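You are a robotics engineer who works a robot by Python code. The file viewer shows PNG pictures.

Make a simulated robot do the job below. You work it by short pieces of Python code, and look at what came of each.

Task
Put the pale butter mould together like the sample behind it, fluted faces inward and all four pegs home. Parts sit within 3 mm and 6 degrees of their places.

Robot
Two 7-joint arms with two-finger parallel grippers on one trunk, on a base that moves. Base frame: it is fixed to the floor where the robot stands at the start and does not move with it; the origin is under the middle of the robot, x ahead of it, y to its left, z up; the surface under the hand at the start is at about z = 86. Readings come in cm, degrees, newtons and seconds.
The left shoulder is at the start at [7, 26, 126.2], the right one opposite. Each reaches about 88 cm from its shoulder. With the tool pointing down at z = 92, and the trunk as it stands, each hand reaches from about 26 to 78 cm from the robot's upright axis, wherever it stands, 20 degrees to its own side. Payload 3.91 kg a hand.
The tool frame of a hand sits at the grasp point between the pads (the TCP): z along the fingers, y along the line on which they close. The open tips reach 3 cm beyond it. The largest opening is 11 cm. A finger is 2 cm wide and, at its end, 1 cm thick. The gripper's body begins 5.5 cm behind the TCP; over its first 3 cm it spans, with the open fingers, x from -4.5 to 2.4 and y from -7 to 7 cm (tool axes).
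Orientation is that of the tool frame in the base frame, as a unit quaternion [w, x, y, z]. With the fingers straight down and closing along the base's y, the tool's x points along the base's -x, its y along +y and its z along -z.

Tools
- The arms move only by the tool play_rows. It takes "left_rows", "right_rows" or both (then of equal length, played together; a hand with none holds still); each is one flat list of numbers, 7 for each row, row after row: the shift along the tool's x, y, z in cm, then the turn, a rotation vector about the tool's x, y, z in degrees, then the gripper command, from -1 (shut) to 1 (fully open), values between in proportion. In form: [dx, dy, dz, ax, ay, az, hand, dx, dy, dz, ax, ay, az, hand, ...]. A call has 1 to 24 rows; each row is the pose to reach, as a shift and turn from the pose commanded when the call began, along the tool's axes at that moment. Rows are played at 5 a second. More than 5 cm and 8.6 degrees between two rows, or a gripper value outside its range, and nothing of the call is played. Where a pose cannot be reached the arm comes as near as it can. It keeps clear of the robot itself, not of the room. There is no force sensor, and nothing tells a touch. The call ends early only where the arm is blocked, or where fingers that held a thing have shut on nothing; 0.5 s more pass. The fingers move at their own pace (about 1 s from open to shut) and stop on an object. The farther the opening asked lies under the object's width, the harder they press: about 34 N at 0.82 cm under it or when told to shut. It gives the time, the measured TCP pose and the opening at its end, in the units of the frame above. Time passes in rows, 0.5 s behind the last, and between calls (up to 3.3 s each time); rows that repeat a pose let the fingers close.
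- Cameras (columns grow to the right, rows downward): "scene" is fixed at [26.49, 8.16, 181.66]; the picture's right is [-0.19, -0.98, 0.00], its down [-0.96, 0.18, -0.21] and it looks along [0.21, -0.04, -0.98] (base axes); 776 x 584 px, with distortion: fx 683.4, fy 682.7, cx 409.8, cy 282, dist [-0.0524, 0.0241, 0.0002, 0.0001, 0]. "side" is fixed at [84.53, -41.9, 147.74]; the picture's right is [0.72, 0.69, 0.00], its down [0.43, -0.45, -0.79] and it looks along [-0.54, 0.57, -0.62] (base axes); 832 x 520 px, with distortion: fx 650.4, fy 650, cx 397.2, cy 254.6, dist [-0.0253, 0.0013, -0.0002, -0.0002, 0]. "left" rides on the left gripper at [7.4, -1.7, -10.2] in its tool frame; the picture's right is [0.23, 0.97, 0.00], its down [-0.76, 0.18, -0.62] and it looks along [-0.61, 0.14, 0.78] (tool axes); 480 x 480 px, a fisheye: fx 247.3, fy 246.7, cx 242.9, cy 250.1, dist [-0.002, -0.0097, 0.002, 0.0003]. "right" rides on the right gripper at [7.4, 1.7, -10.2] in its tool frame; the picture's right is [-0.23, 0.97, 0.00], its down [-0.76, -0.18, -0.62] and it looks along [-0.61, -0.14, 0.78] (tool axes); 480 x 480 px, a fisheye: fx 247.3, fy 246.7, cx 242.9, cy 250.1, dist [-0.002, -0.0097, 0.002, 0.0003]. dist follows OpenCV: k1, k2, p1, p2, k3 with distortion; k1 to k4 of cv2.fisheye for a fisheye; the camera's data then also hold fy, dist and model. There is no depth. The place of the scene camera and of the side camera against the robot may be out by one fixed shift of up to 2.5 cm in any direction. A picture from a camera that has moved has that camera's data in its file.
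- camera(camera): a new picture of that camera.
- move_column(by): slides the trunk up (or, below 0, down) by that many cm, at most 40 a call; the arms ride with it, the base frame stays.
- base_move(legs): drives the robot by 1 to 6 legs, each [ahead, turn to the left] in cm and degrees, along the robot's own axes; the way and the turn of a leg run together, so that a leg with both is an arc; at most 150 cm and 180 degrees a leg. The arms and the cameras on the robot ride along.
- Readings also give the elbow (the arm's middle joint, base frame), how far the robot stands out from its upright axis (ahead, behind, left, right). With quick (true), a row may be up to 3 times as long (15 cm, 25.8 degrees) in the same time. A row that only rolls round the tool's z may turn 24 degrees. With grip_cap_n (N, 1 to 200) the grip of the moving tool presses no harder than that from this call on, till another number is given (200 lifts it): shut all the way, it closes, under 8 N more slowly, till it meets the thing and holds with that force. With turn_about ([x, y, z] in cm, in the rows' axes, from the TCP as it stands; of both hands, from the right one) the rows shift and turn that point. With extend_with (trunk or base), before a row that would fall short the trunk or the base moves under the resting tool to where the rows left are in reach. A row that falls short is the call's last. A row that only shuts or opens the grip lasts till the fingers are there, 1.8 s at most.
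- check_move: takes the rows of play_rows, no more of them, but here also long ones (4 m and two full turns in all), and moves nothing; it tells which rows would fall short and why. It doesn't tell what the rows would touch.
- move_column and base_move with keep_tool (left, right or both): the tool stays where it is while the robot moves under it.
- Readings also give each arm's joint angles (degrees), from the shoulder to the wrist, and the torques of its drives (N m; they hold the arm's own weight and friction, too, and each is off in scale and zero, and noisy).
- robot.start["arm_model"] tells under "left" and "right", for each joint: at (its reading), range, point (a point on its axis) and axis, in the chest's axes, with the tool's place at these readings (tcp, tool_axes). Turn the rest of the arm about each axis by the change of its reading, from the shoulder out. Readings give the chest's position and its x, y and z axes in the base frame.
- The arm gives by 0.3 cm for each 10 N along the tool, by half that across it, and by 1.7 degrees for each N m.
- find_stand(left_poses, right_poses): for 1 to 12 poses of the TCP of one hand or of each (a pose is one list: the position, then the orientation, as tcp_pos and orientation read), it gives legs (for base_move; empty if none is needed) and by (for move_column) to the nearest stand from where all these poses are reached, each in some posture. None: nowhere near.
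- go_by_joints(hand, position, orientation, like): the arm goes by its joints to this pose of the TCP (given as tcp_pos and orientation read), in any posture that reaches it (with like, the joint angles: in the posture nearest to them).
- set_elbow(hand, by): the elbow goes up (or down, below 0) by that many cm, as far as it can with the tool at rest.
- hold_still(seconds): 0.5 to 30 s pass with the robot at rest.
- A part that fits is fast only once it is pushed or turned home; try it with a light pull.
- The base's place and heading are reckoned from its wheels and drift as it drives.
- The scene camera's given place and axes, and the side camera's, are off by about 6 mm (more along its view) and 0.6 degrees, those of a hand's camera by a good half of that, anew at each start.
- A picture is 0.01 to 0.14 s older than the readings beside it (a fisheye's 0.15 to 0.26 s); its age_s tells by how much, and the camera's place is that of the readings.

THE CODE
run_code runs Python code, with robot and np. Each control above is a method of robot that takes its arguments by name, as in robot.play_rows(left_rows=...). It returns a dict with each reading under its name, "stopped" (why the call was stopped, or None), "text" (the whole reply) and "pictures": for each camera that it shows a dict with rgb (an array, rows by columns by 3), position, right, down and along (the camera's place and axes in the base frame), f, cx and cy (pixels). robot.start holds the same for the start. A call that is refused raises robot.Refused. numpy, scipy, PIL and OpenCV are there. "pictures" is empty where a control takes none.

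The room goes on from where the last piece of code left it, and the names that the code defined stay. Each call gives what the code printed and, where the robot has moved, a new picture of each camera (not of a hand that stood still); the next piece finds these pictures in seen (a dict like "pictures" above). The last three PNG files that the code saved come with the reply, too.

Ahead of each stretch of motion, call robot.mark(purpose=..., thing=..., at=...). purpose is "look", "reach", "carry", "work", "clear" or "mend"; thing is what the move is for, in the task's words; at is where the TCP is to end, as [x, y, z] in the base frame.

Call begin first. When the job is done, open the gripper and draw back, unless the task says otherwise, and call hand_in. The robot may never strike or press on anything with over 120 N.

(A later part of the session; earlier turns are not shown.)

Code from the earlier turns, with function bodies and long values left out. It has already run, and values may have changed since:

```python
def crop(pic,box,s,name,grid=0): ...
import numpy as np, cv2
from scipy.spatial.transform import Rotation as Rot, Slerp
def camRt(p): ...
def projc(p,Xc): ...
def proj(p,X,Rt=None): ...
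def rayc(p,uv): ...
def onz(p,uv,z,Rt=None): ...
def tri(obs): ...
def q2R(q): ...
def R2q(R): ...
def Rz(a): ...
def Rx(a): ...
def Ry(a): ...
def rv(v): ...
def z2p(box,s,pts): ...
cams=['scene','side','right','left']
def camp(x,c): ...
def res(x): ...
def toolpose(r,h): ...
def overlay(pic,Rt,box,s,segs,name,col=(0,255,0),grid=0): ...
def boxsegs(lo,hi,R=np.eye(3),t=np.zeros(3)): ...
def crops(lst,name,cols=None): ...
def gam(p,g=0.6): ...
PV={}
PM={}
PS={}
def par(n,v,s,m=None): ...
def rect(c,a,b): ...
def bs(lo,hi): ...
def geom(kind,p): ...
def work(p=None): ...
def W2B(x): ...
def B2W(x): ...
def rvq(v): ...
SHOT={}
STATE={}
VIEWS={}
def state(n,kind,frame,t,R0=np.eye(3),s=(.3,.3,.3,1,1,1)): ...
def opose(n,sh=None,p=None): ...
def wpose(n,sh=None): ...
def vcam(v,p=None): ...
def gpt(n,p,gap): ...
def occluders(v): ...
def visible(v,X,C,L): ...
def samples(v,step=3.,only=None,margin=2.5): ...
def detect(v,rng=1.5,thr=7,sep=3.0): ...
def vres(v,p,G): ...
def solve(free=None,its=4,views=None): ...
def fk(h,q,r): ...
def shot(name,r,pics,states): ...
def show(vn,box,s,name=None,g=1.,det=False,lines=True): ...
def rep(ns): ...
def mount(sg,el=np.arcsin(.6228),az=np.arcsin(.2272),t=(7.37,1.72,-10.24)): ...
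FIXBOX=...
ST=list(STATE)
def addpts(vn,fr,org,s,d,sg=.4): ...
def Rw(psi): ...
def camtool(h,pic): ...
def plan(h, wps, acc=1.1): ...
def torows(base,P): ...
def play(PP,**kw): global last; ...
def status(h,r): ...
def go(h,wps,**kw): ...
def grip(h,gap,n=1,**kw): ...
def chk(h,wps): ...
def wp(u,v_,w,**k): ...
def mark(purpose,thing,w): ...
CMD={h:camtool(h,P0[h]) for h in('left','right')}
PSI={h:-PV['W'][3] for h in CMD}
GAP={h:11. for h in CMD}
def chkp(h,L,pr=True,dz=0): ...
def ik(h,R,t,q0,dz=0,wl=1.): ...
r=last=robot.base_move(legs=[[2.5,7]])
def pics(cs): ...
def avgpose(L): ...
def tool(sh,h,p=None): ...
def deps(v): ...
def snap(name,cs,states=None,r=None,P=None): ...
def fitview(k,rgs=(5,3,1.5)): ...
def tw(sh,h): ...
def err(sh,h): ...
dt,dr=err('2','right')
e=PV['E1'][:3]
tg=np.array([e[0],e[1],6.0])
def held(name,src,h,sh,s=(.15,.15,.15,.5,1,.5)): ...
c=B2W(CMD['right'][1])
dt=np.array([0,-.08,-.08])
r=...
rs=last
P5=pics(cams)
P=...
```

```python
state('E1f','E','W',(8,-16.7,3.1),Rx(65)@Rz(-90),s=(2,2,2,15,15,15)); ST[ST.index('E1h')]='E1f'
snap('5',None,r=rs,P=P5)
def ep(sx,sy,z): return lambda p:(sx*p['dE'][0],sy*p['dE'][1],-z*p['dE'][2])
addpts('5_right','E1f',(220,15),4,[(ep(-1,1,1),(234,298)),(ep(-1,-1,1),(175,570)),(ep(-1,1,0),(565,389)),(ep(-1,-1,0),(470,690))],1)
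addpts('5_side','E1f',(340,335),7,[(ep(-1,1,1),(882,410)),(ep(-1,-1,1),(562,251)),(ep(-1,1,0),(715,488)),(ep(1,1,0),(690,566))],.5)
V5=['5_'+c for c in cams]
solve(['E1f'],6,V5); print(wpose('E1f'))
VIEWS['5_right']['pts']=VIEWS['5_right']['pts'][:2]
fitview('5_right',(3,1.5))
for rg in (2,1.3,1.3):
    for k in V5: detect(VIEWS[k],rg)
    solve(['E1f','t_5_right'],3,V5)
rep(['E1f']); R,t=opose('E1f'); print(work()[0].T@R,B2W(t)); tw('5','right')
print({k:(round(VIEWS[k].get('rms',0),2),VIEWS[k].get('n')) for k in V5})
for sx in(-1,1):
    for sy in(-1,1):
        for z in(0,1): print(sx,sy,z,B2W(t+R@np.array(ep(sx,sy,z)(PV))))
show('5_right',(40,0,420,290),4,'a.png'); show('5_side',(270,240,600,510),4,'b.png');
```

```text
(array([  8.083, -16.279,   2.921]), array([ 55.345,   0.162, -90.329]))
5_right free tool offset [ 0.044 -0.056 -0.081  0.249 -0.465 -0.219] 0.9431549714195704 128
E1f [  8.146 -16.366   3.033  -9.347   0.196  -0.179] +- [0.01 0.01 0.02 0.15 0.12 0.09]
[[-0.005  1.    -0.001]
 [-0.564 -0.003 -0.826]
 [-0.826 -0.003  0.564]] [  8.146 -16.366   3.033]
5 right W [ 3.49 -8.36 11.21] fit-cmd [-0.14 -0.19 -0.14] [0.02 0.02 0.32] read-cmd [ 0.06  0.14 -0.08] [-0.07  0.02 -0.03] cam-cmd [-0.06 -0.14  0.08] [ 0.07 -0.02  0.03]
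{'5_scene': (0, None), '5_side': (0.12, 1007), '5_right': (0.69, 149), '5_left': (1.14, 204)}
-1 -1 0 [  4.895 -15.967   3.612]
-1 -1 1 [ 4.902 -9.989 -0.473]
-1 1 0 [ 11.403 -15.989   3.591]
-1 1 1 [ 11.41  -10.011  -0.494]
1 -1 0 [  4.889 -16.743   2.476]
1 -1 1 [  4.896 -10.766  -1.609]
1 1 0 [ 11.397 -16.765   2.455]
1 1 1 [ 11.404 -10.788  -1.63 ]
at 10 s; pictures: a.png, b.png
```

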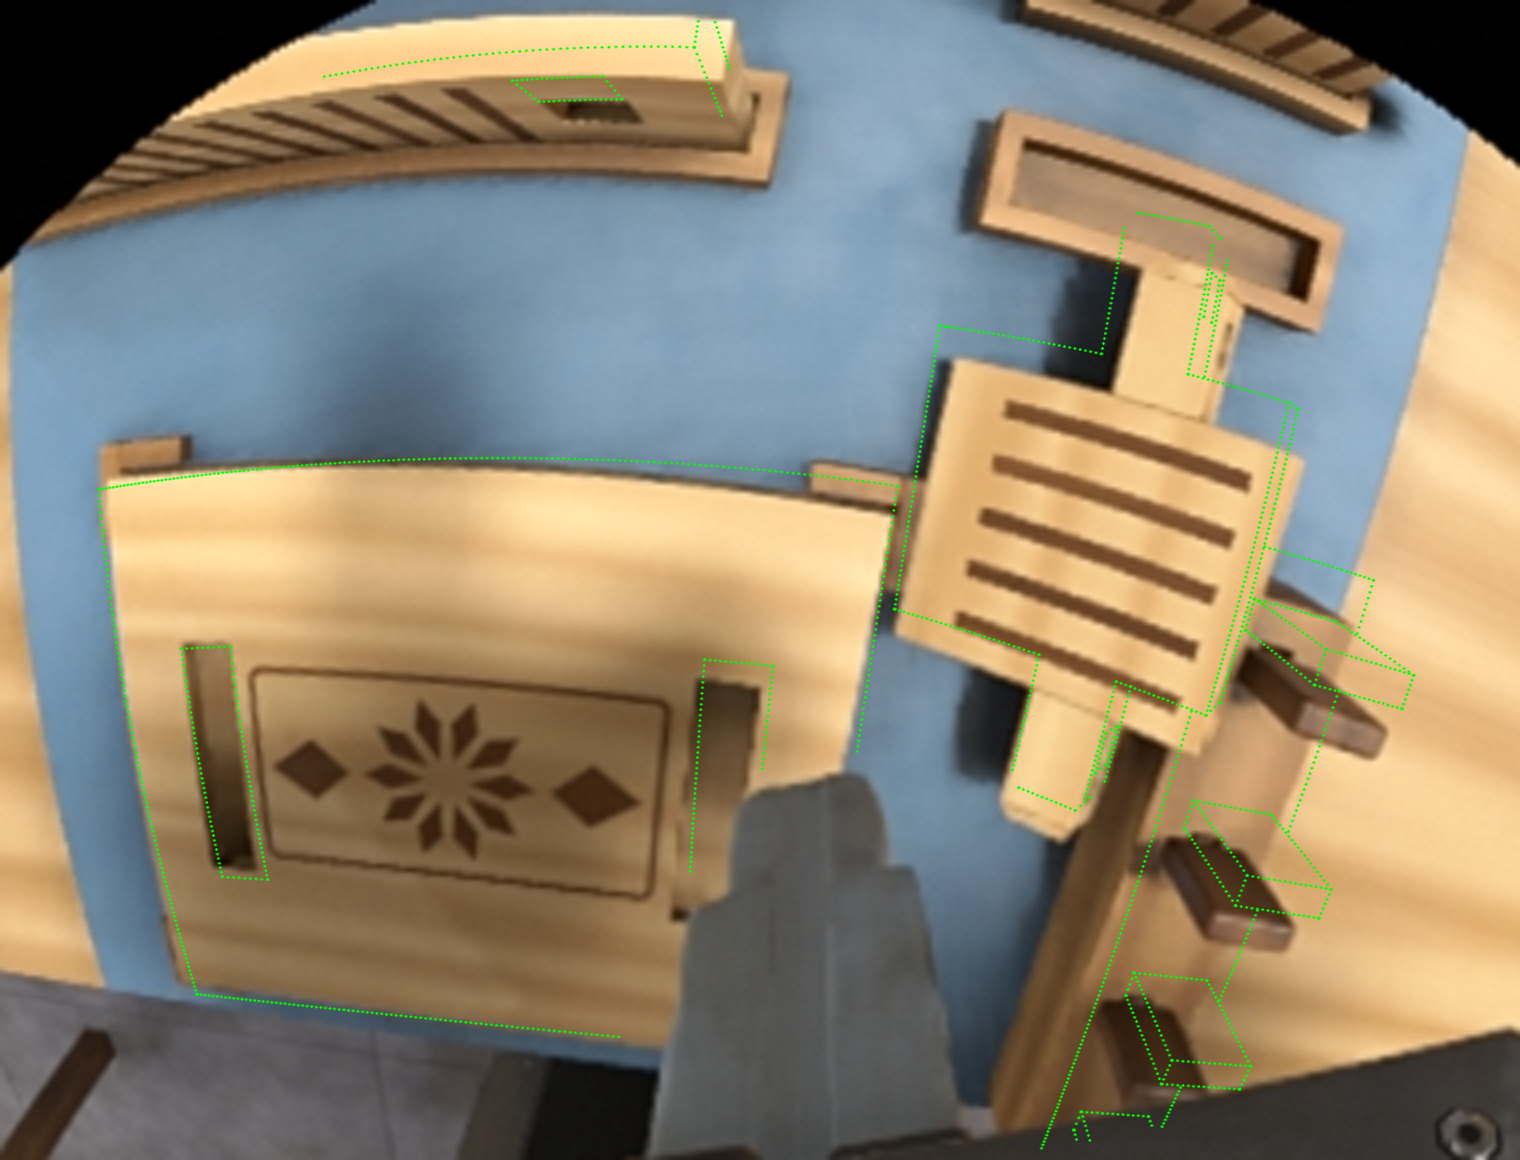

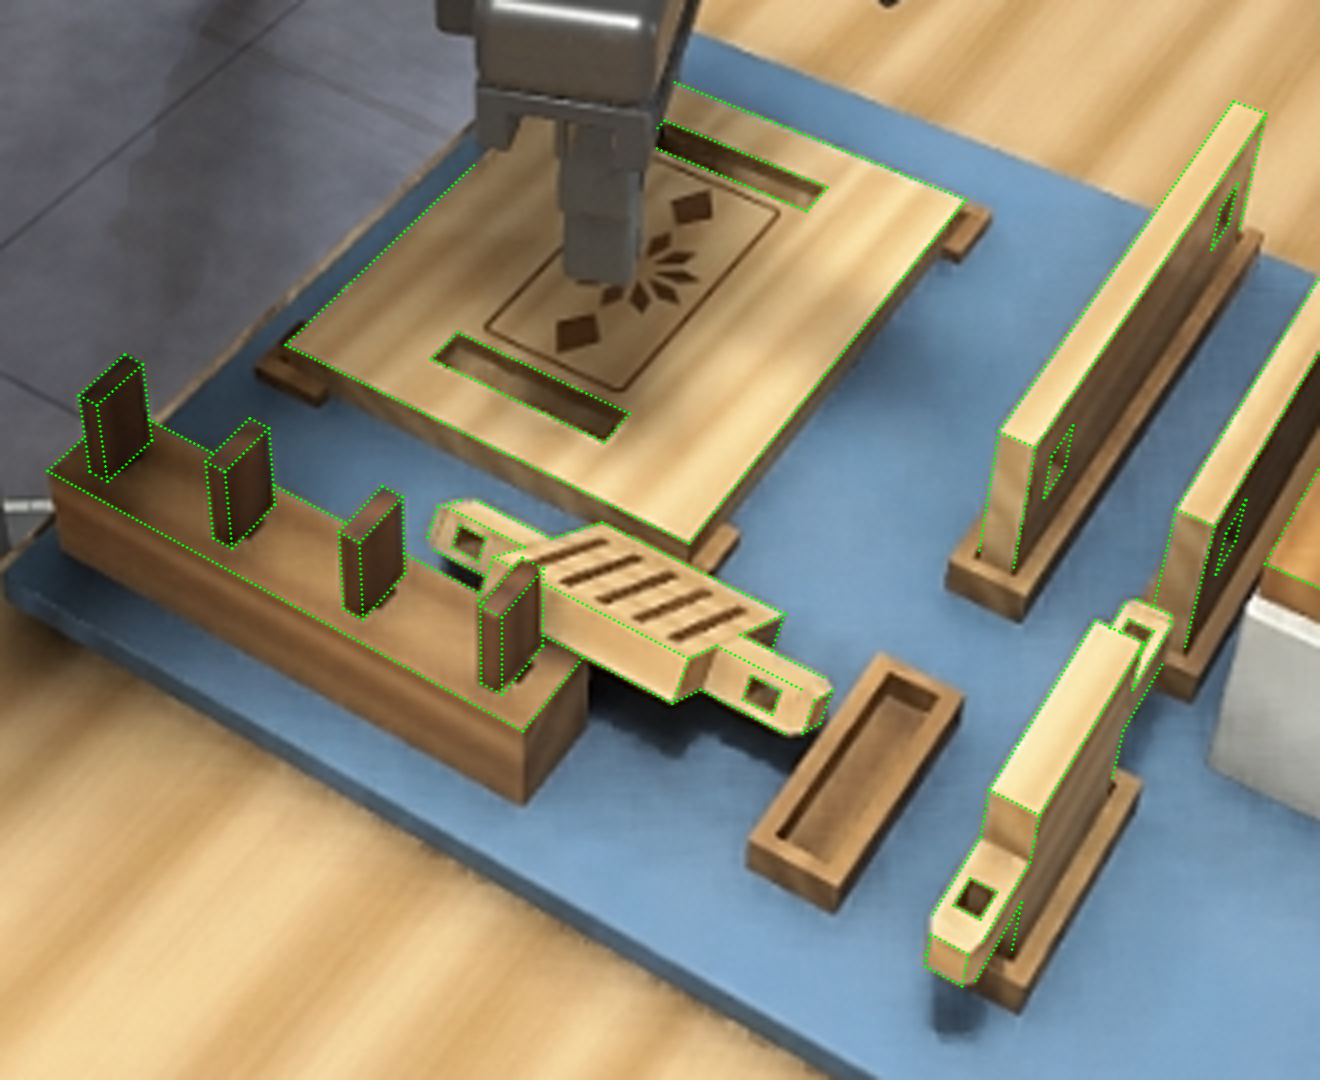

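```python
for k in V5: del VIEWS[k]
r=last=robot.hold_still(seconds=0.5); status('right',r); print(r['trunk travel left (down, up)'],r['left_tcp_pos'])
snap('6',cams); V6=['6_'+c for c in cams]
fitview('6_right'); fitview('6_left',(3,1.5)); tw('6','right'); tw('6','left')
for rg in (2,1.3,1.3):
    for k in V6: detect(VIEWS[k],rg)
    solve(['E1f',SHOT['6']['tool']['right'][2]],3,V6)
rep(['E1f']); R,t=opose('E1f'); print(work()[0].T@R,B2W(t)); tw('6','right')
print({k:(round(VIEWS[k].get('rms',0),2),VIEWS[k].get('n')) for k in V6})
show('6_right',(40,0,420,290),4,'a.png');
```

```text
right t=10.9 cmdW [ 3.63 -8.17 11.35] read-cmd [ 0.09  0.12 -0.09] [0.03 0.14 0.22] gap 0.00
   q [104.3, 8.7, -108.9, 108.9, -69.8, 7.6, -13.1] tau [16.95, 3.31, 7.78, -1.26, -0.25, 0.11, -0.02] chest [2.47, 0.22, 126.3]
[-77.3, 16.7] [57.35, 32.03, 119.61]
6_right free tool offset [-0.132 -0.107  0.14  -0.06   0.153  0.11 ] 0.24973105173805582 457
6_left free tool offset [-0.069 -0.211  0.124 -0.018  0.139  0.041] 0.13527237188410568 364
6 right W [ 3.52 -8.27 11.48] fit-cmd [-0.11 -0.1   0.13] [ 0.04 -0.04  0.12] read-cmd [ 0.09  0.12 -0.09] [0.03 0.14 0.22] cam-cmd [-0.03 -0.16  0.06] [0.09 0.09 0.16]
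6 left W [17.48 22.48 30.73] fit-cmd [-0.18 -0.16  0.07] [-0.01  0.2  -0.01] read-cmd [ 0.05  0.06 -0.11] [-0.01  0.01 -0.02] cam-cmd [-0.06  0.06  0.  ] [0.   0.02 0.04]
E1f [  8.232 -16.527   3.259  -9.452  -0.098  -0.347] +- [0.01 0.01 0.01 0.15 0.1  0.06]
[[-0.002  1.    -0.006]
 [-0.566 -0.006 -0.825]
 [-0.825  0.002  0.566]] [  8.232 -16.527   3.259]
6 right W [ 3.56 -8.26 11.48] fit-cmd [-0.07 -0.09  0.12] [0.01 0.09 0.2 ] read-cmd [ 0.09  0.12 -0.09] [0.03 0.14 0.22] cam-cmd [-0.03 -0.16  0.06] [0.09 0.09 0.16]
{'6_scene': (0.12, 773), '6_side': (0.12, 1005), '6_right': (0.18, 506), '6_left': (0.14, 368)}
at 11 s; pictures: scene, side, a.png
```

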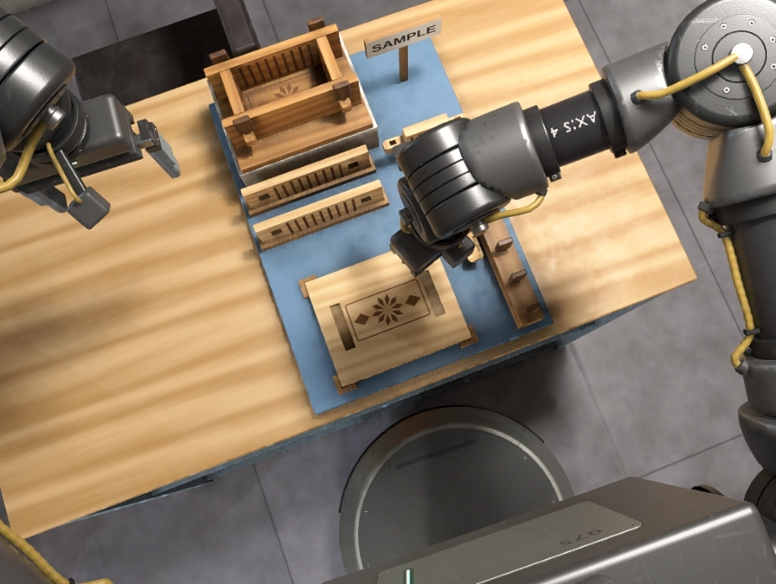

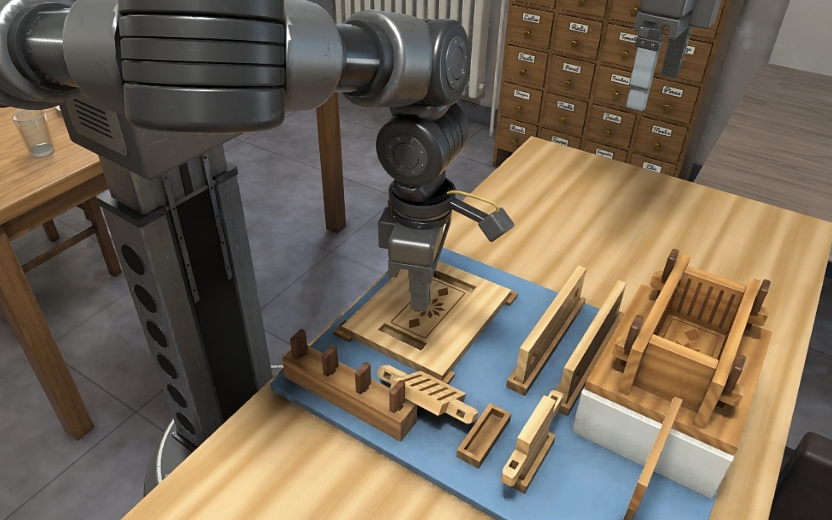

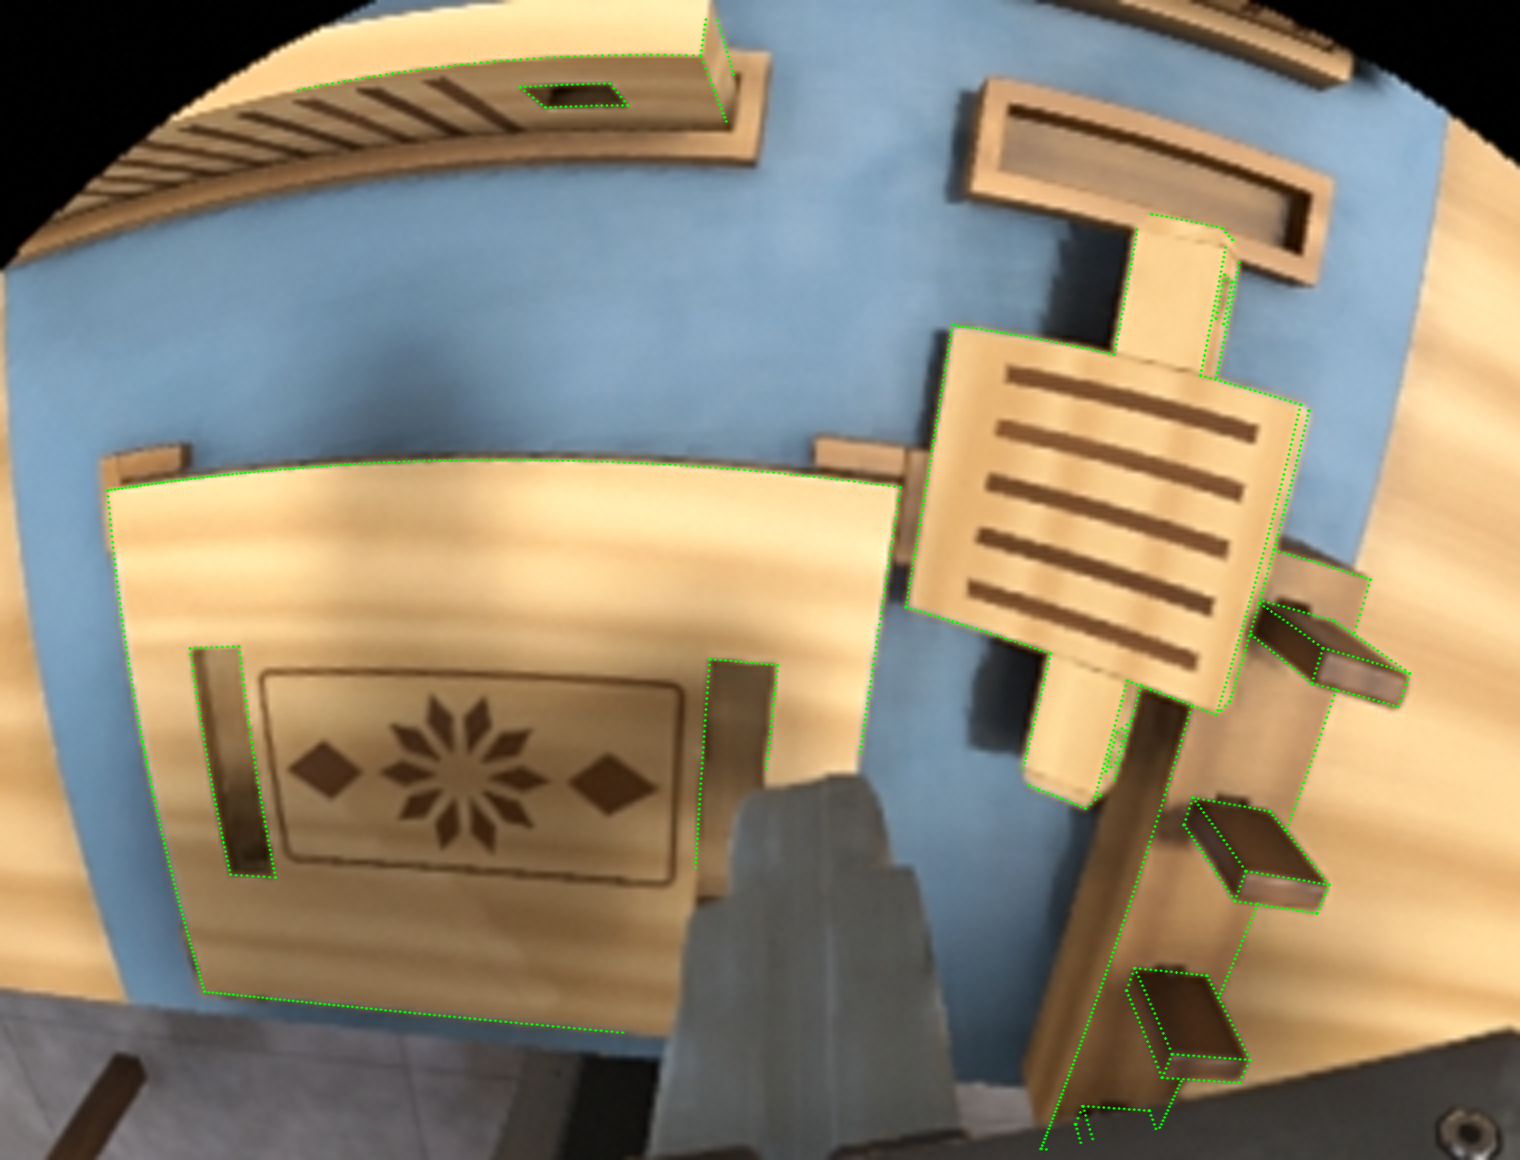

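```python
Rb,tb=opose('E1f'); Rb=work()[0].T@Rb; tb=B2W(tb)
tilt=Rot.from_matrix(Rb@Rz(-90).T).as_rotvec(degrees=True); up=Rb[:,2]
gp=tb+Rb[:,1]*1.72-up*0.1; print(tilt,gp)
pre=gp+up*4.6
W_=[wp(gp[0]+.1,-21.5,10,psi=-180,tilt=tilt*.9,gap=3.2,r=3,v=3),wp(*(gp+up*6.8),tilt=tilt,r=1.5,v=2),wp(*pre,v=1.2)]
chk('right',W_); chk('right',W_+[wp(*gp)]); chk('right',W_+[wp(*gp),wp(*(gp+[0,-.3,5])),wp(5,-10,12,tilt=(0,0,0)),wp(1.7,-6.7,7)])
for p in plan('right',W_): print(B2W(p[1]),B2W(p[1]+3*p[0][:,2]),round(p[2],1))
q=np.array(last['right_joint angles']); tbs=np.array([2.6,.15,0])
for p in plan('right',W_+[wp(*gp)])[::3]:
    q,e_,el=ik('right',Rz(-7)@p[0],Rz(-7)@(p[1]-tbs),q); print(q.round(0),round(e_,2),el.round(0))
```

```text
[55.548 -0.28  -0.249] [  9.953 -16.455   3.207]
12 rows
every row is in reach
15 rows
every row is in reach
25 rows
every row is in reach
[ 3.787 -8.489 11.321] [ 3.818 -8.425  8.322] 0.1
[ 4.245 -9.441 11.225] [ 4.274 -9.19   8.235] 0.3
[  5.011 -11.032  11.063] [  5.038 -10.472   8.116] 0.7
[  5.907 -12.893  10.874] [  5.932 -11.979   8.017] 1.1
[  6.804 -14.753  10.685] [  6.826 -13.5     7.96 ] 1.6
[  7.7   -16.614  10.496] [  7.72  -15.039   7.943] 2.0
[  8.596 -18.475  10.307] [  8.614 -16.601   7.964] 2.5
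[  9.453 -20.299   9.97 ] [  9.47  -18.153   7.874] 2.9
[  9.985 -21.737   8.704] [ 10.002 -19.36    6.873] 3.2
[  9.925 -21.564   6.971] [  9.944 -19.103   5.255] 3.2
[  9.922 -20.644   6.08 ] [  9.94  -18.17    4.383] 3.2
[  9.925 -20.248   5.809] [  9.943 -17.774   4.112] 3.2
[ 109.    8. -116.  110.  -61.    9.  -11.] 0.0 [ 43. -29. 137.]
[ 100.   28. -107.  112.  -58.    6.  -21.] 0.0 [ 42. -41. 131.]
[ 84.  45. -93. 104. -51.  16. -35.] 0.0 [ 36. -51. 123.]
[ 69.  50. -83.  93. -46.  29. -46.] 0.0 [ 32. -53. 117.]
[ 65.  45. -81.  92. -44.  25. -46.] 0.0 [ 33. -51. 114.]
at 11 s; pictures: scene, side
```

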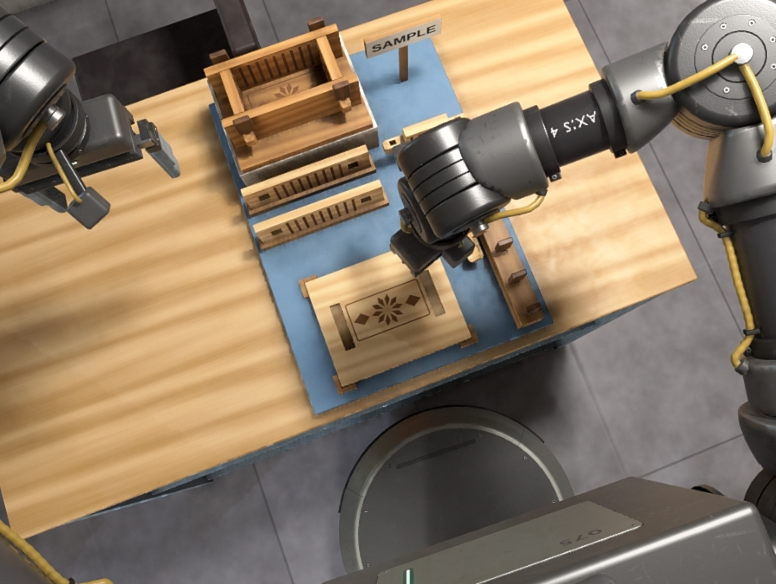

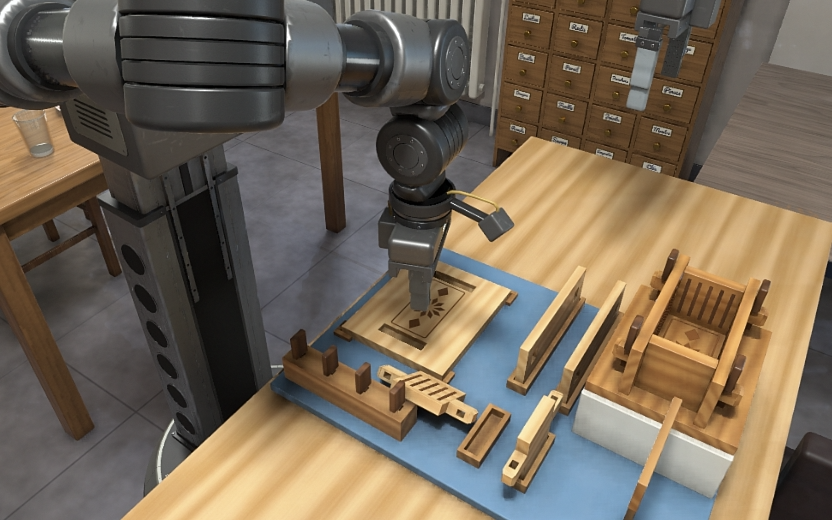

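```python
def go(h,wps,settle=1,acc=1.1,**kw):
    P=plan(h,wps,acc); return play({h:P+[P[-1]]*settle},**kw)
W_[0]=wp(gp[0]+.2,-21.5,11,psi=-180,tilt=tilt*.9,gap=3.2,r=3,v=3)
mark('mend','fallen end board',gp)
r=go('right',W_,grip_cap_n=200)
snap('7',['right']); fitview('7_right'); tw('7','right')
for rg in (1.5,1.3):
    for k in ['6_side','6_right','7_right']: detect(VIEWS[k],rg)
    solve(['E1f','t_7_right',SHOT['6']['tool']['right'][2]],3,V6+['7_right'])
rep(['E1f']); tw('7','right')
def rel(n,sh,h):
    R,t=tool(sh,h); Ro,to=opose(n,sh); Rr=R.T@Ro
    print(n,'in tool',R.T@(to-t),Rot.from_matrix(Rr@np.round(Rr).T).as_rotvec(degrees=True))
rel('E1f','7','right')
show('7_right',(60,0,420,310),4,'a.png');
```

```text
right t=13.7 cmdW [  9.92 -20.25   5.81] read-cmd [-0.05 -0.01 -0.05] [ 0.08 -0.14  0.02] gap 3.05
   q [77.5, 48.3, -100.8, 93.8, -30.4, 30.7, -40.1] tau [15.8, 4.64, 9.46, 1.61, 0.89, 0.6, -0.02] chest [2.54, 0.19, 126.22]
7_right free tool offset [ 0.034 -0.163  0.147 -0.081  0.105 -0.162] 0.27282218696362026 379
7 right W [  9.84 -20.48   6.01] fit-cmd [-0.09 -0.24  0.2 ] [ 0.   -0.26  0.12] read-cmd [-0.05 -0.01 -0.05] [ 0.08 -0.14  0.02] cam-cmd [-0.14 -0.13  0.15] [ 0.13 -0.03  0.14]
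E1f [  8.237 -16.525   3.261  -9.487  -0.19   -0.299] +- [0.01 0.01 0.01 0.1  0.07 0.06]
7 right W [  9.84 -20.47   6.  ] fit-cmd [-0.08 -0.22  0.19] [ 0.01 -0.25  0.12] read-cmd [-0.05 -0.01 -0.05] [ 0.08 -0.14  0.02] cam-cmd [-0.14 -0.13  0.15] [ 0.13 -0.03  0.14]
E1f in tool [-1.637  0.024  4.795] [-0.047 -0.037  0.173]
at 14 s; pictures: scene, right, side, a.png
```

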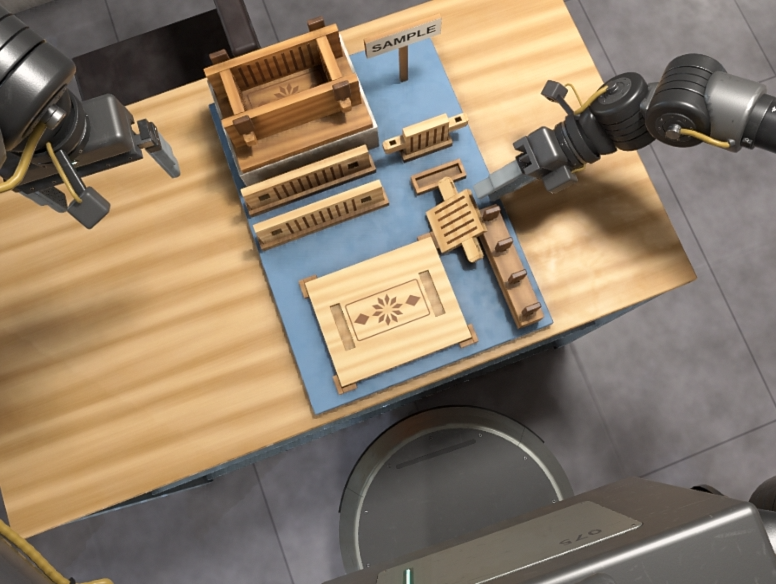

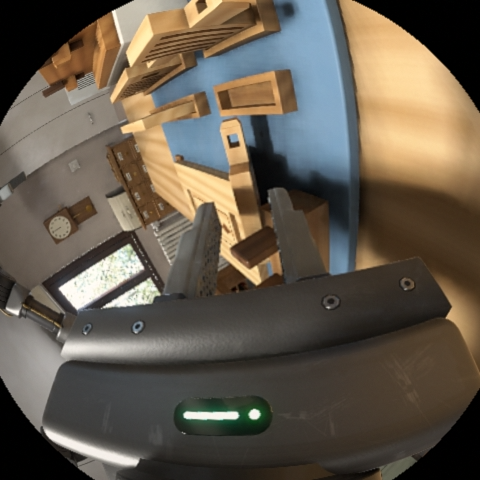

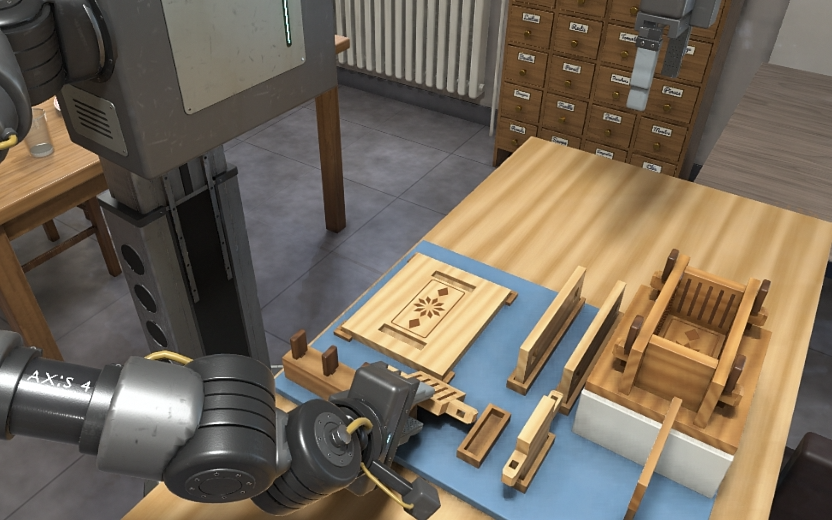

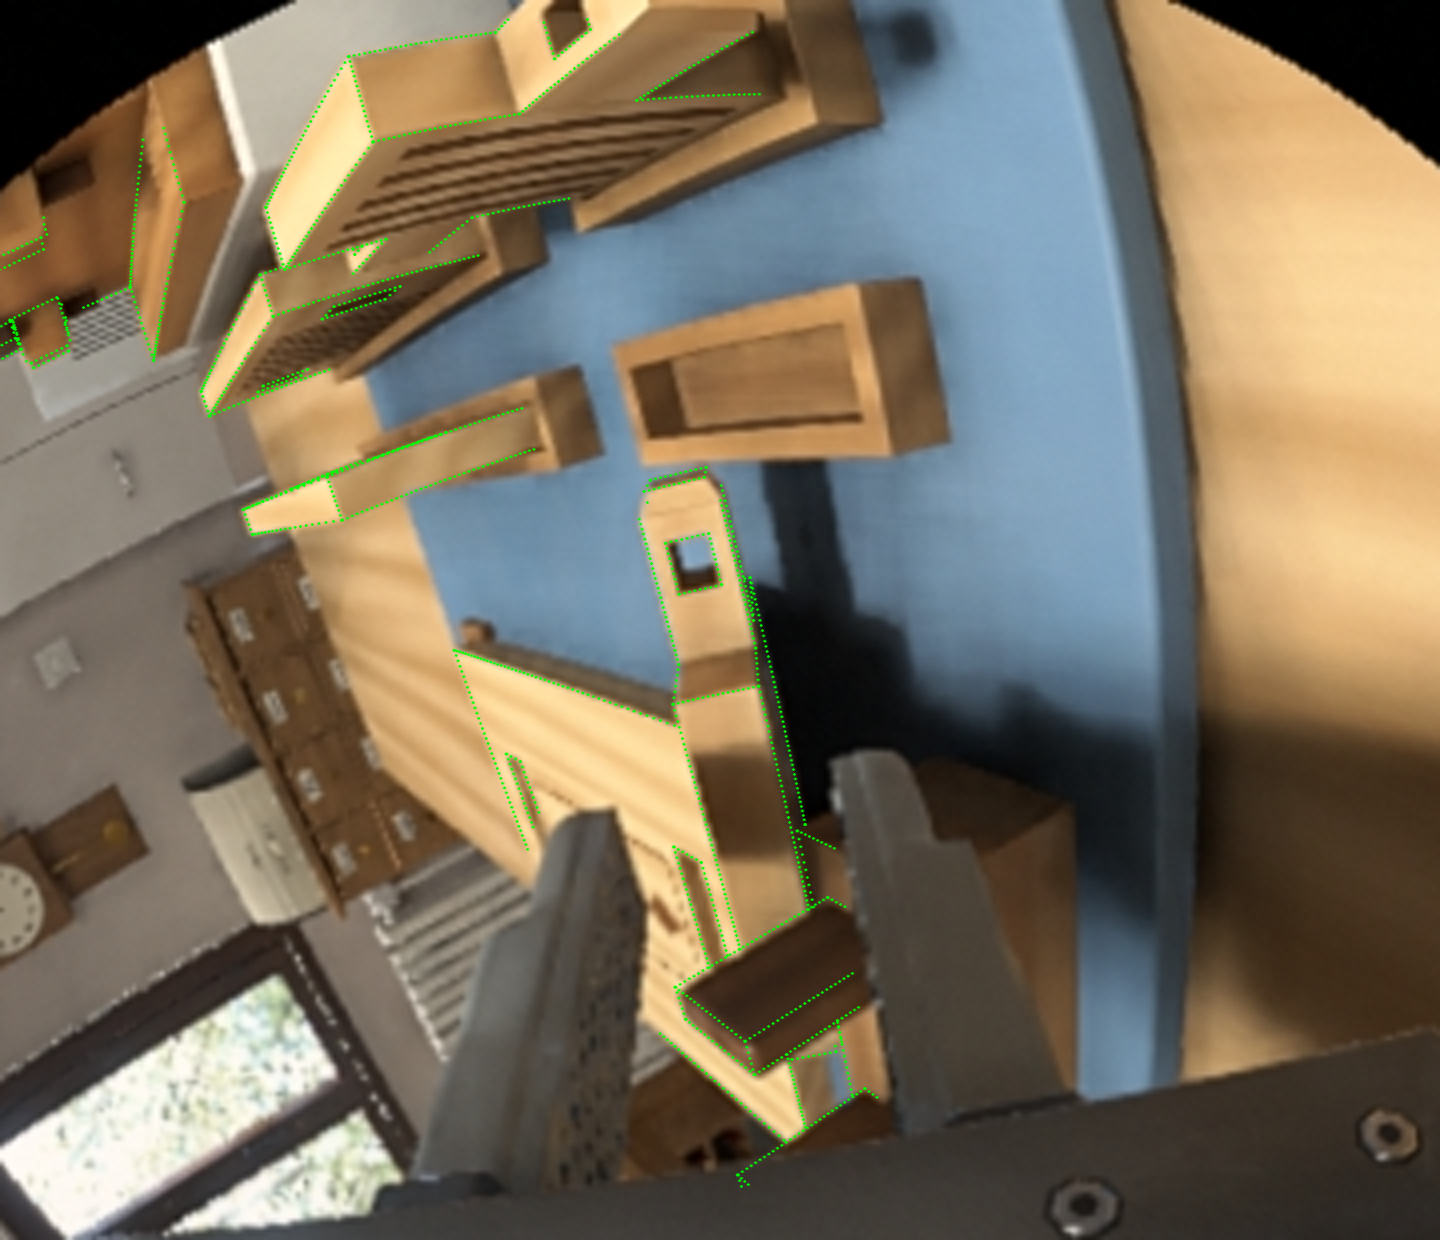

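```python
c=B2W(CMD['right'][1])
r=go('right',[wp(*(c-up*4.95+[.1,0,0]),v=1.3,gap=2.6)],settle=0)
r=grip('right',0,2)
snap('8',['right','scene']); VIEWS['8_right']['skip'].add('E1f'); fitview('8_right',(3,1.5)); tw('8','right'); rel('E1f','8','right')
held('E1g','E1f','right','8'); SHOT['8']['states']=list(ST)
for rg in (2.5,1.5):
    for k in ['8_right','8_scene']: detect(VIEWS[k],{'E1g':rg})
    solve(['E1g','t_8_right'],3,['8_right','8_scene'])
rep(['E1g'])
show('8_right',(60,0,420,310),4,'a.png');
```

```text
right t=15.2 cmdW [ 10.05 -16.17   3.01] read-cmd [-0.25  0.04 -0.06] [ 0.09 -0.03  0.07] gap 2.74
   q [73.6, 43.3, -100.2, 92.4, -28.1, 26.2, -39.6] tau [16.11, 3.71, 9.01, 1.92, 0.83, 0.58, -0.07] chest [2.51, 0.17, 126.22]
right t=16.1 cmdW [ 10.05 -16.17   3.01] read-cmd [-0.23  0.07 -0.06] [ 0.08 -0.14  0.02] gap 1.31
   q [73.6, 43.2, -100.2, 92.3, -28.1, 26.3, -39.6] tau [15.95, 4.98, 8.54, 1.78, 0.66, 0.53, -0.03] chest [2.52, 0.2, 126.22]
8_right free tool offset [ 0.076 -0.191  0.107 -0.064 -0.024 -0.093] 0.16479628727198012 138
8 right W [  9.87 -16.28   3.09] fit-cmd [-0.19 -0.11  0.08] [ 0.02 -0.15  0.11] read-cmd [-0.23  0.07 -0.06] [ 0.08 -0.14  0.02] cam-cmd [-0.24  0.11  0.01] [ 0.13 -0.07 -0.01]
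E1f in tool [-1.627 -0.006 -0.313] [-0.055  0.007  0.085]
E1g [-1.608 -0.029 -0.297 -0.359 -0.188  0.041] +- [0.01 0.01 0.02 0.19 0.11 0.11]
at 16 s; pictures: scene, right, side, a.png
```

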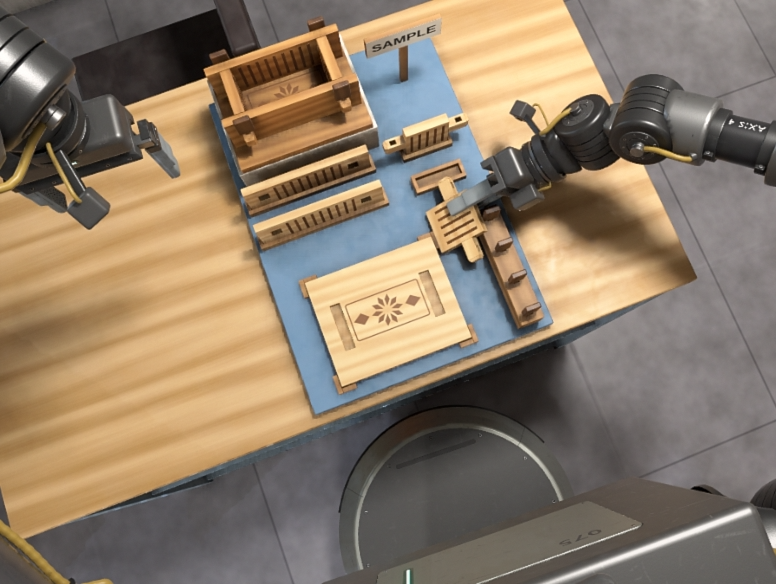

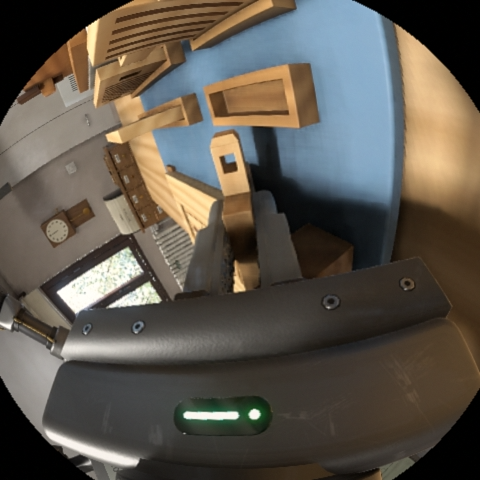

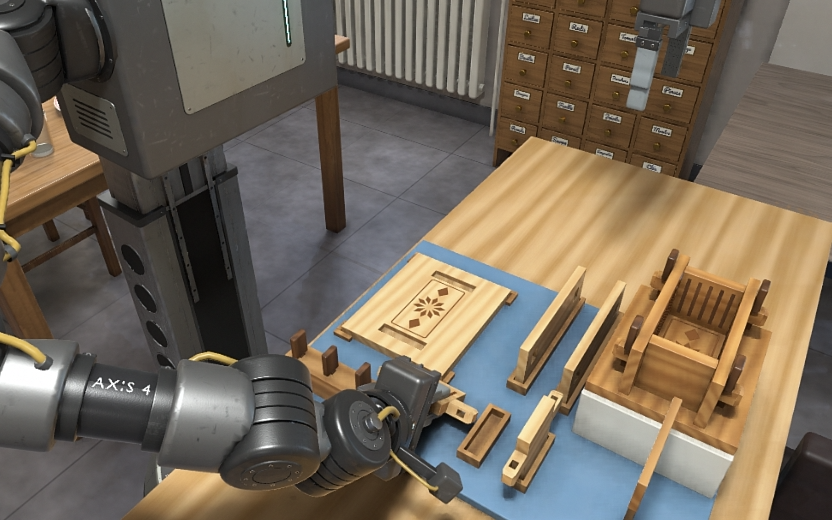

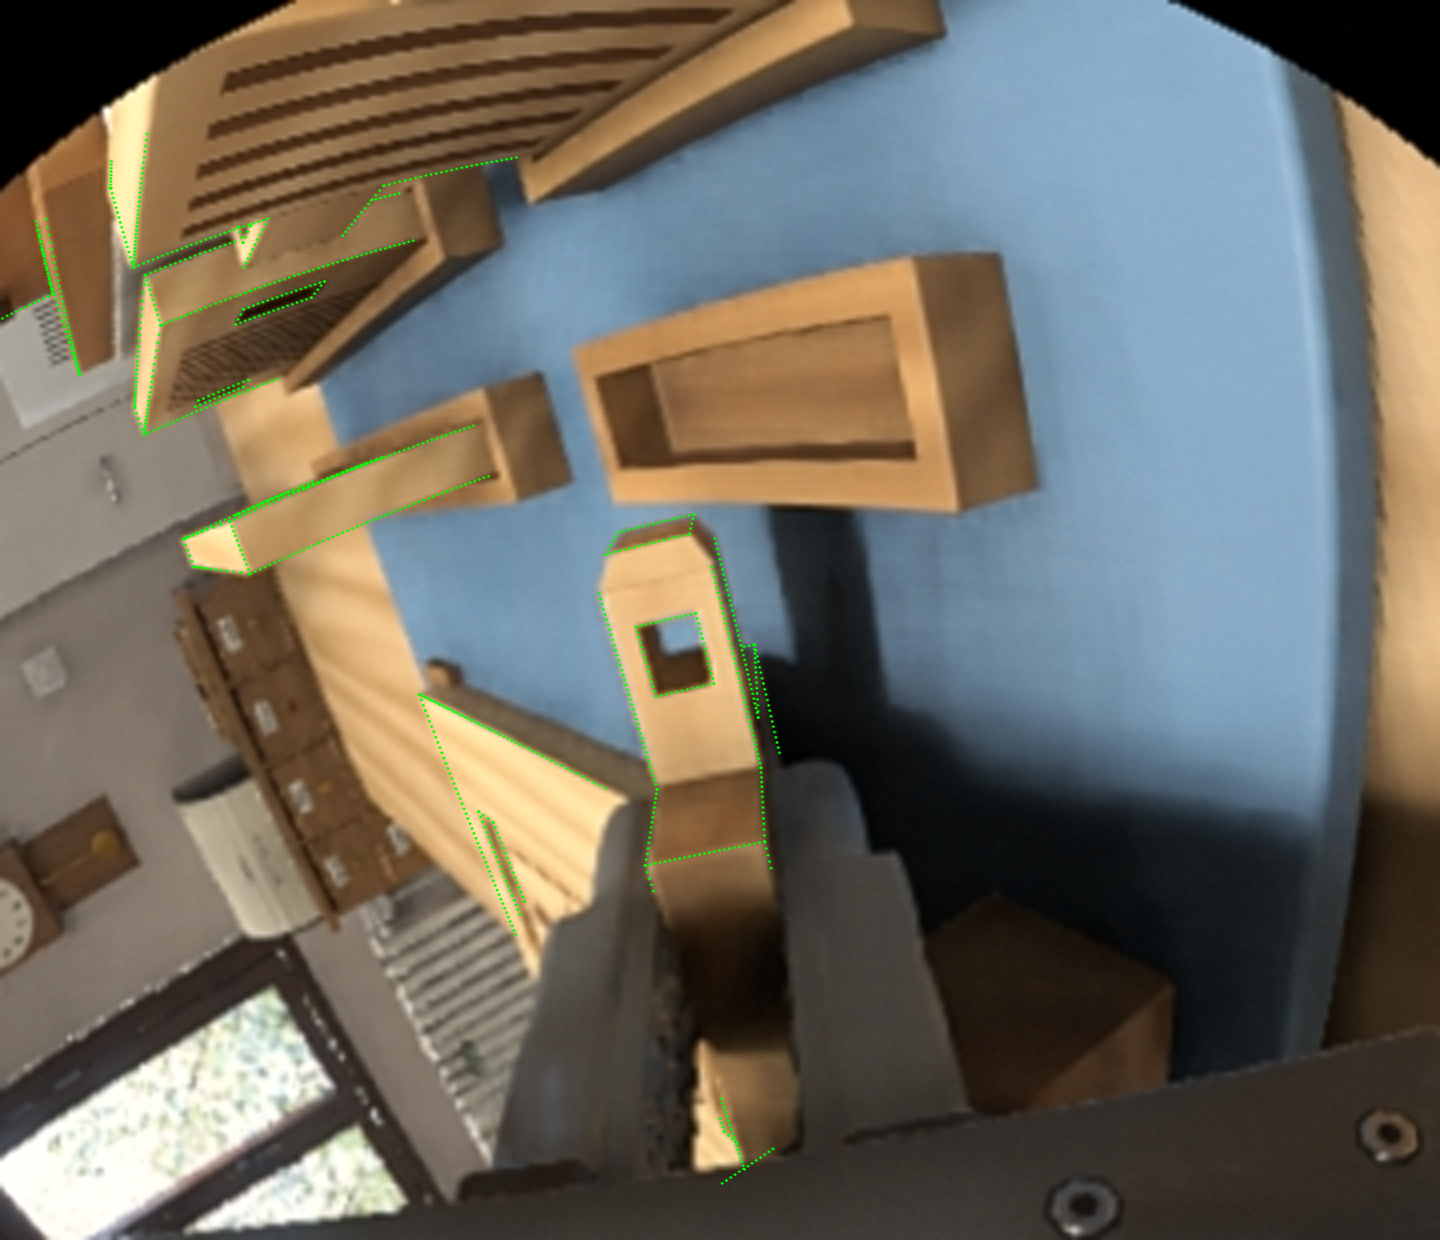

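```python
def boxpts(lo,hi,d=.5):
    ax=[np.linspace(a,b,max(2,int((b-a)/d)+2)) for a,b in zip(lo,hi)]; g=np.stack(np.meshgrid(*ax,indexing='ij'),-1); m=np.ones(g.shape[:3],bool); m[1:-1,1:-1,1:-1]=False; return g[m]
def clear(h,P,ign=(),skip0=0):
    obs=[]
    for n in ST:
        if STATE[n][1]=='W' and n not in ign:
            R,t=opose(n)
            for lo,hi in geom(STATE[n][0],PV)[1]: obs.append((n,R,t,np.array(lo),np.array(hi)))
    for i,(lo,hi) in enumerate(FIXBOX+[((-11,-21,-3),(40,14,-1.35)),((30,-20,-1),(33.5,-8,14))]): obs.append(('fix%d'%i,)+work()+(np.array(lo),np.array(hi)))
    sg=1 if h=='right' else -1; best={}
    P=[(CMD[h][0],CMD[h][1],GAP[h],0)]+list(P); PP=[]
    for a,b in zip(P[:-1],P[1:]):
        for s in (.33,.67,1): PP.append((Slerp([0,1],Rot.from_matrix([a[0],b[0]]))(s).as_matrix(),a[1]+(b[1]-a[1])*s,a[2]+(b[2]-a[2])*s))
    body=np.vstack([boxpts((-2.4,-5.55,-11),(2.4,5.55,-5.5)),boxpts((-4.5,-1.8,-11),(0,1.8,-6.8)),boxpts((-3.8,-3.8,-20),(3.8,3.8,-11),1)]); cam=boxpts((5.6,sg*1.9-2.3,-13.5),(10.6,sg*1.9+2.3,-8.5))
    for i,(R,t,g) in enumerate(PP):
        if i<skip0: continue
        f=np.vstack([boxpts((-1,g/2,0),(1,g/2+1,3),.3),boxpts((-1.1,g/2,-5.5),(1.1,g/2+1.6,0),.4)]); parts={'fing':np.vstack([f,f*[1,-1,1]]),'body':body,'cam':cam}
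        for n in ST:
            if STATE[n][1]==h: parts[n]=np.vstack([boxpts(lo,hi,.3) for lo,hi in geom(STATE[n][0],PV)[1]])@(rvq(PV[n][3:])@STATE[n][2]).T+PV[n][:3]
        for k,X in parts.items():
            X=X@R.T+t
            for n,Ro,to,lo,hi in obs:
                Y=(X-to)@Ro; d=np.maximum(lo-Y,Y-hi); d=(np.linalg.norm(np.maximum(d,0),axis=1)+np.minimum(d.max(1),0)).min()
                if d<best.get((k,n),(2.,))[0]: best[(k,n)]=(round(float(d),2),round((i+1)/3,1))
    print(len(P)-1,'rows; clearances',sorted(best.items(),key=lambda a:a[1])); return best
c=B2W(CMD['right'][1])
W_=[wp(*(c+[.1,.7,1.6]),v=1.0),wp(*(c+[.1,2.2,5.2]),v=1.8,r=2),wp(1.61+.1,-6.69+.12,9.3,tilt=(0,0,0),v=2.2,r=1.5),wp(1.61+.1,-6.69+.12,7.5,v=1.)]
P=plan('right',W_,.8); b=clear('right',P,skip0=6); chk('right',W_)
```

```text
14 rows; clearances [(('E1g', 'B'), (0.47, 2.3)), (('E1g', 'P4'), (0.81, 2.3)), (('fing', 'R'), (1.15, 2.3)), (('E1g', 'fix5'), (1.29, 2.3)), (('E1g', 'R'), (1.63, 2.3)), (('E1g', 'fix2'), (1.66, 2.3)), (('fing', 'P4'), (1.77, 2.3))]
13 rows
every row is in reach
at 16 s; pictures: scene, side
```

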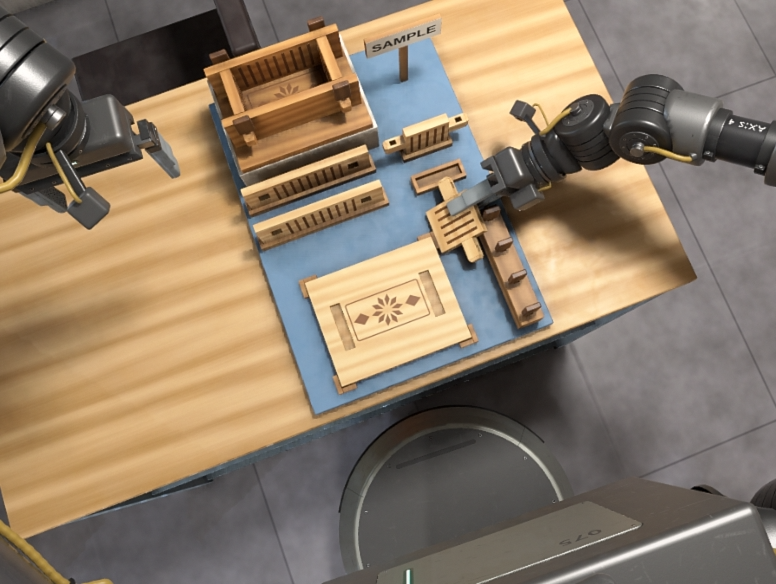

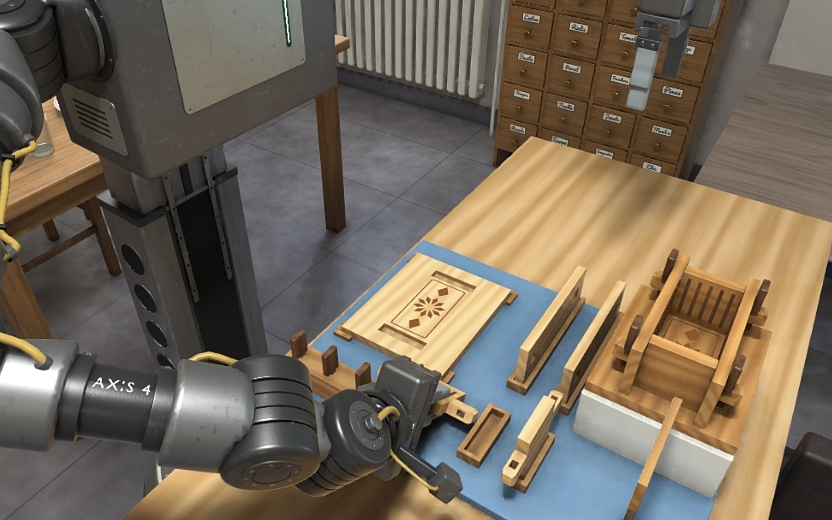

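```python
mark('carry','end board into the right groove',(1.61,-6.69,6.25))
r=go('right',W_,acc=.8)
snap('9',cams); V9=['9_right','9_side','9_scene']
VIEWS['9_right']['skip'].add('E1g'); fitview('9_right',(4,2.5,1.5)); VIEWS['9_right']['skip'].remove('E1g'); tw('9','right')
for rg in (2.5,1.5):
    for k in V9: detect(VIEWS[k],{'E1g':rg})
    solve(['E1g','t_9_right'],3,V9)
rep(['E1g']); print(wpose('E1g','9')); tw('9','right')
show('9_right',(60,0,420,310),4,'a.png'); show('9_side',(330,250,490,390),7,'b.png');
```

```text
right t=19.5 cmdW [ 1.71 -6.57  7.5 ] read-cmd [-0.1   0.09  0.01] [ 0.11 -0.01  0.18] gap 1.31
   q [98.0, 6.4, -107.9, 109.2, -71.3, 2.0, 8.9] tau [16.76, 2.87, 8.11, -0.29, -0.23, 0.1, -0.01] chest [2.59, 0.13, 126.39]
9_right free tool offset [-0.003 -0.255  0.114  0.039  0.152  0.026] 0.18911486368788835 409
9 right W [ 1.61 -6.72  7.59] fit-cmd [-0.1  -0.15  0.09] [ 0.13 -0.19  0.19] read-cmd [-0.1   0.09  0.01] [ 0.11 -0.01  0.18] cam-cmd [-0.02  0.12 -0.05] [ 0.11 -0.09  0.18]
E1g [-1.633 -0.029 -0.32   0.462  0.327  0.676] +- [0.01 0.01 0.02 0.15 0.14 0.09]
(array([-0.035, -6.685,  7.911]), array([  0.564,  -0.542, -90.504]))
9 right W [ 1.6  -6.71  7.6 ] fit-cmd [-0.11 -0.14  0.1 ] [ 0.1  -0.21  0.17] read-cmd [-0.1   0.09  0.01] [ 0.11 -0.01  0.18] cam-cmd [-0.02  0.12 -0.05] [ 0.11 -0.09  0.18]
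at 20 s; pictures: scene, right, side, a.png, b.png
```

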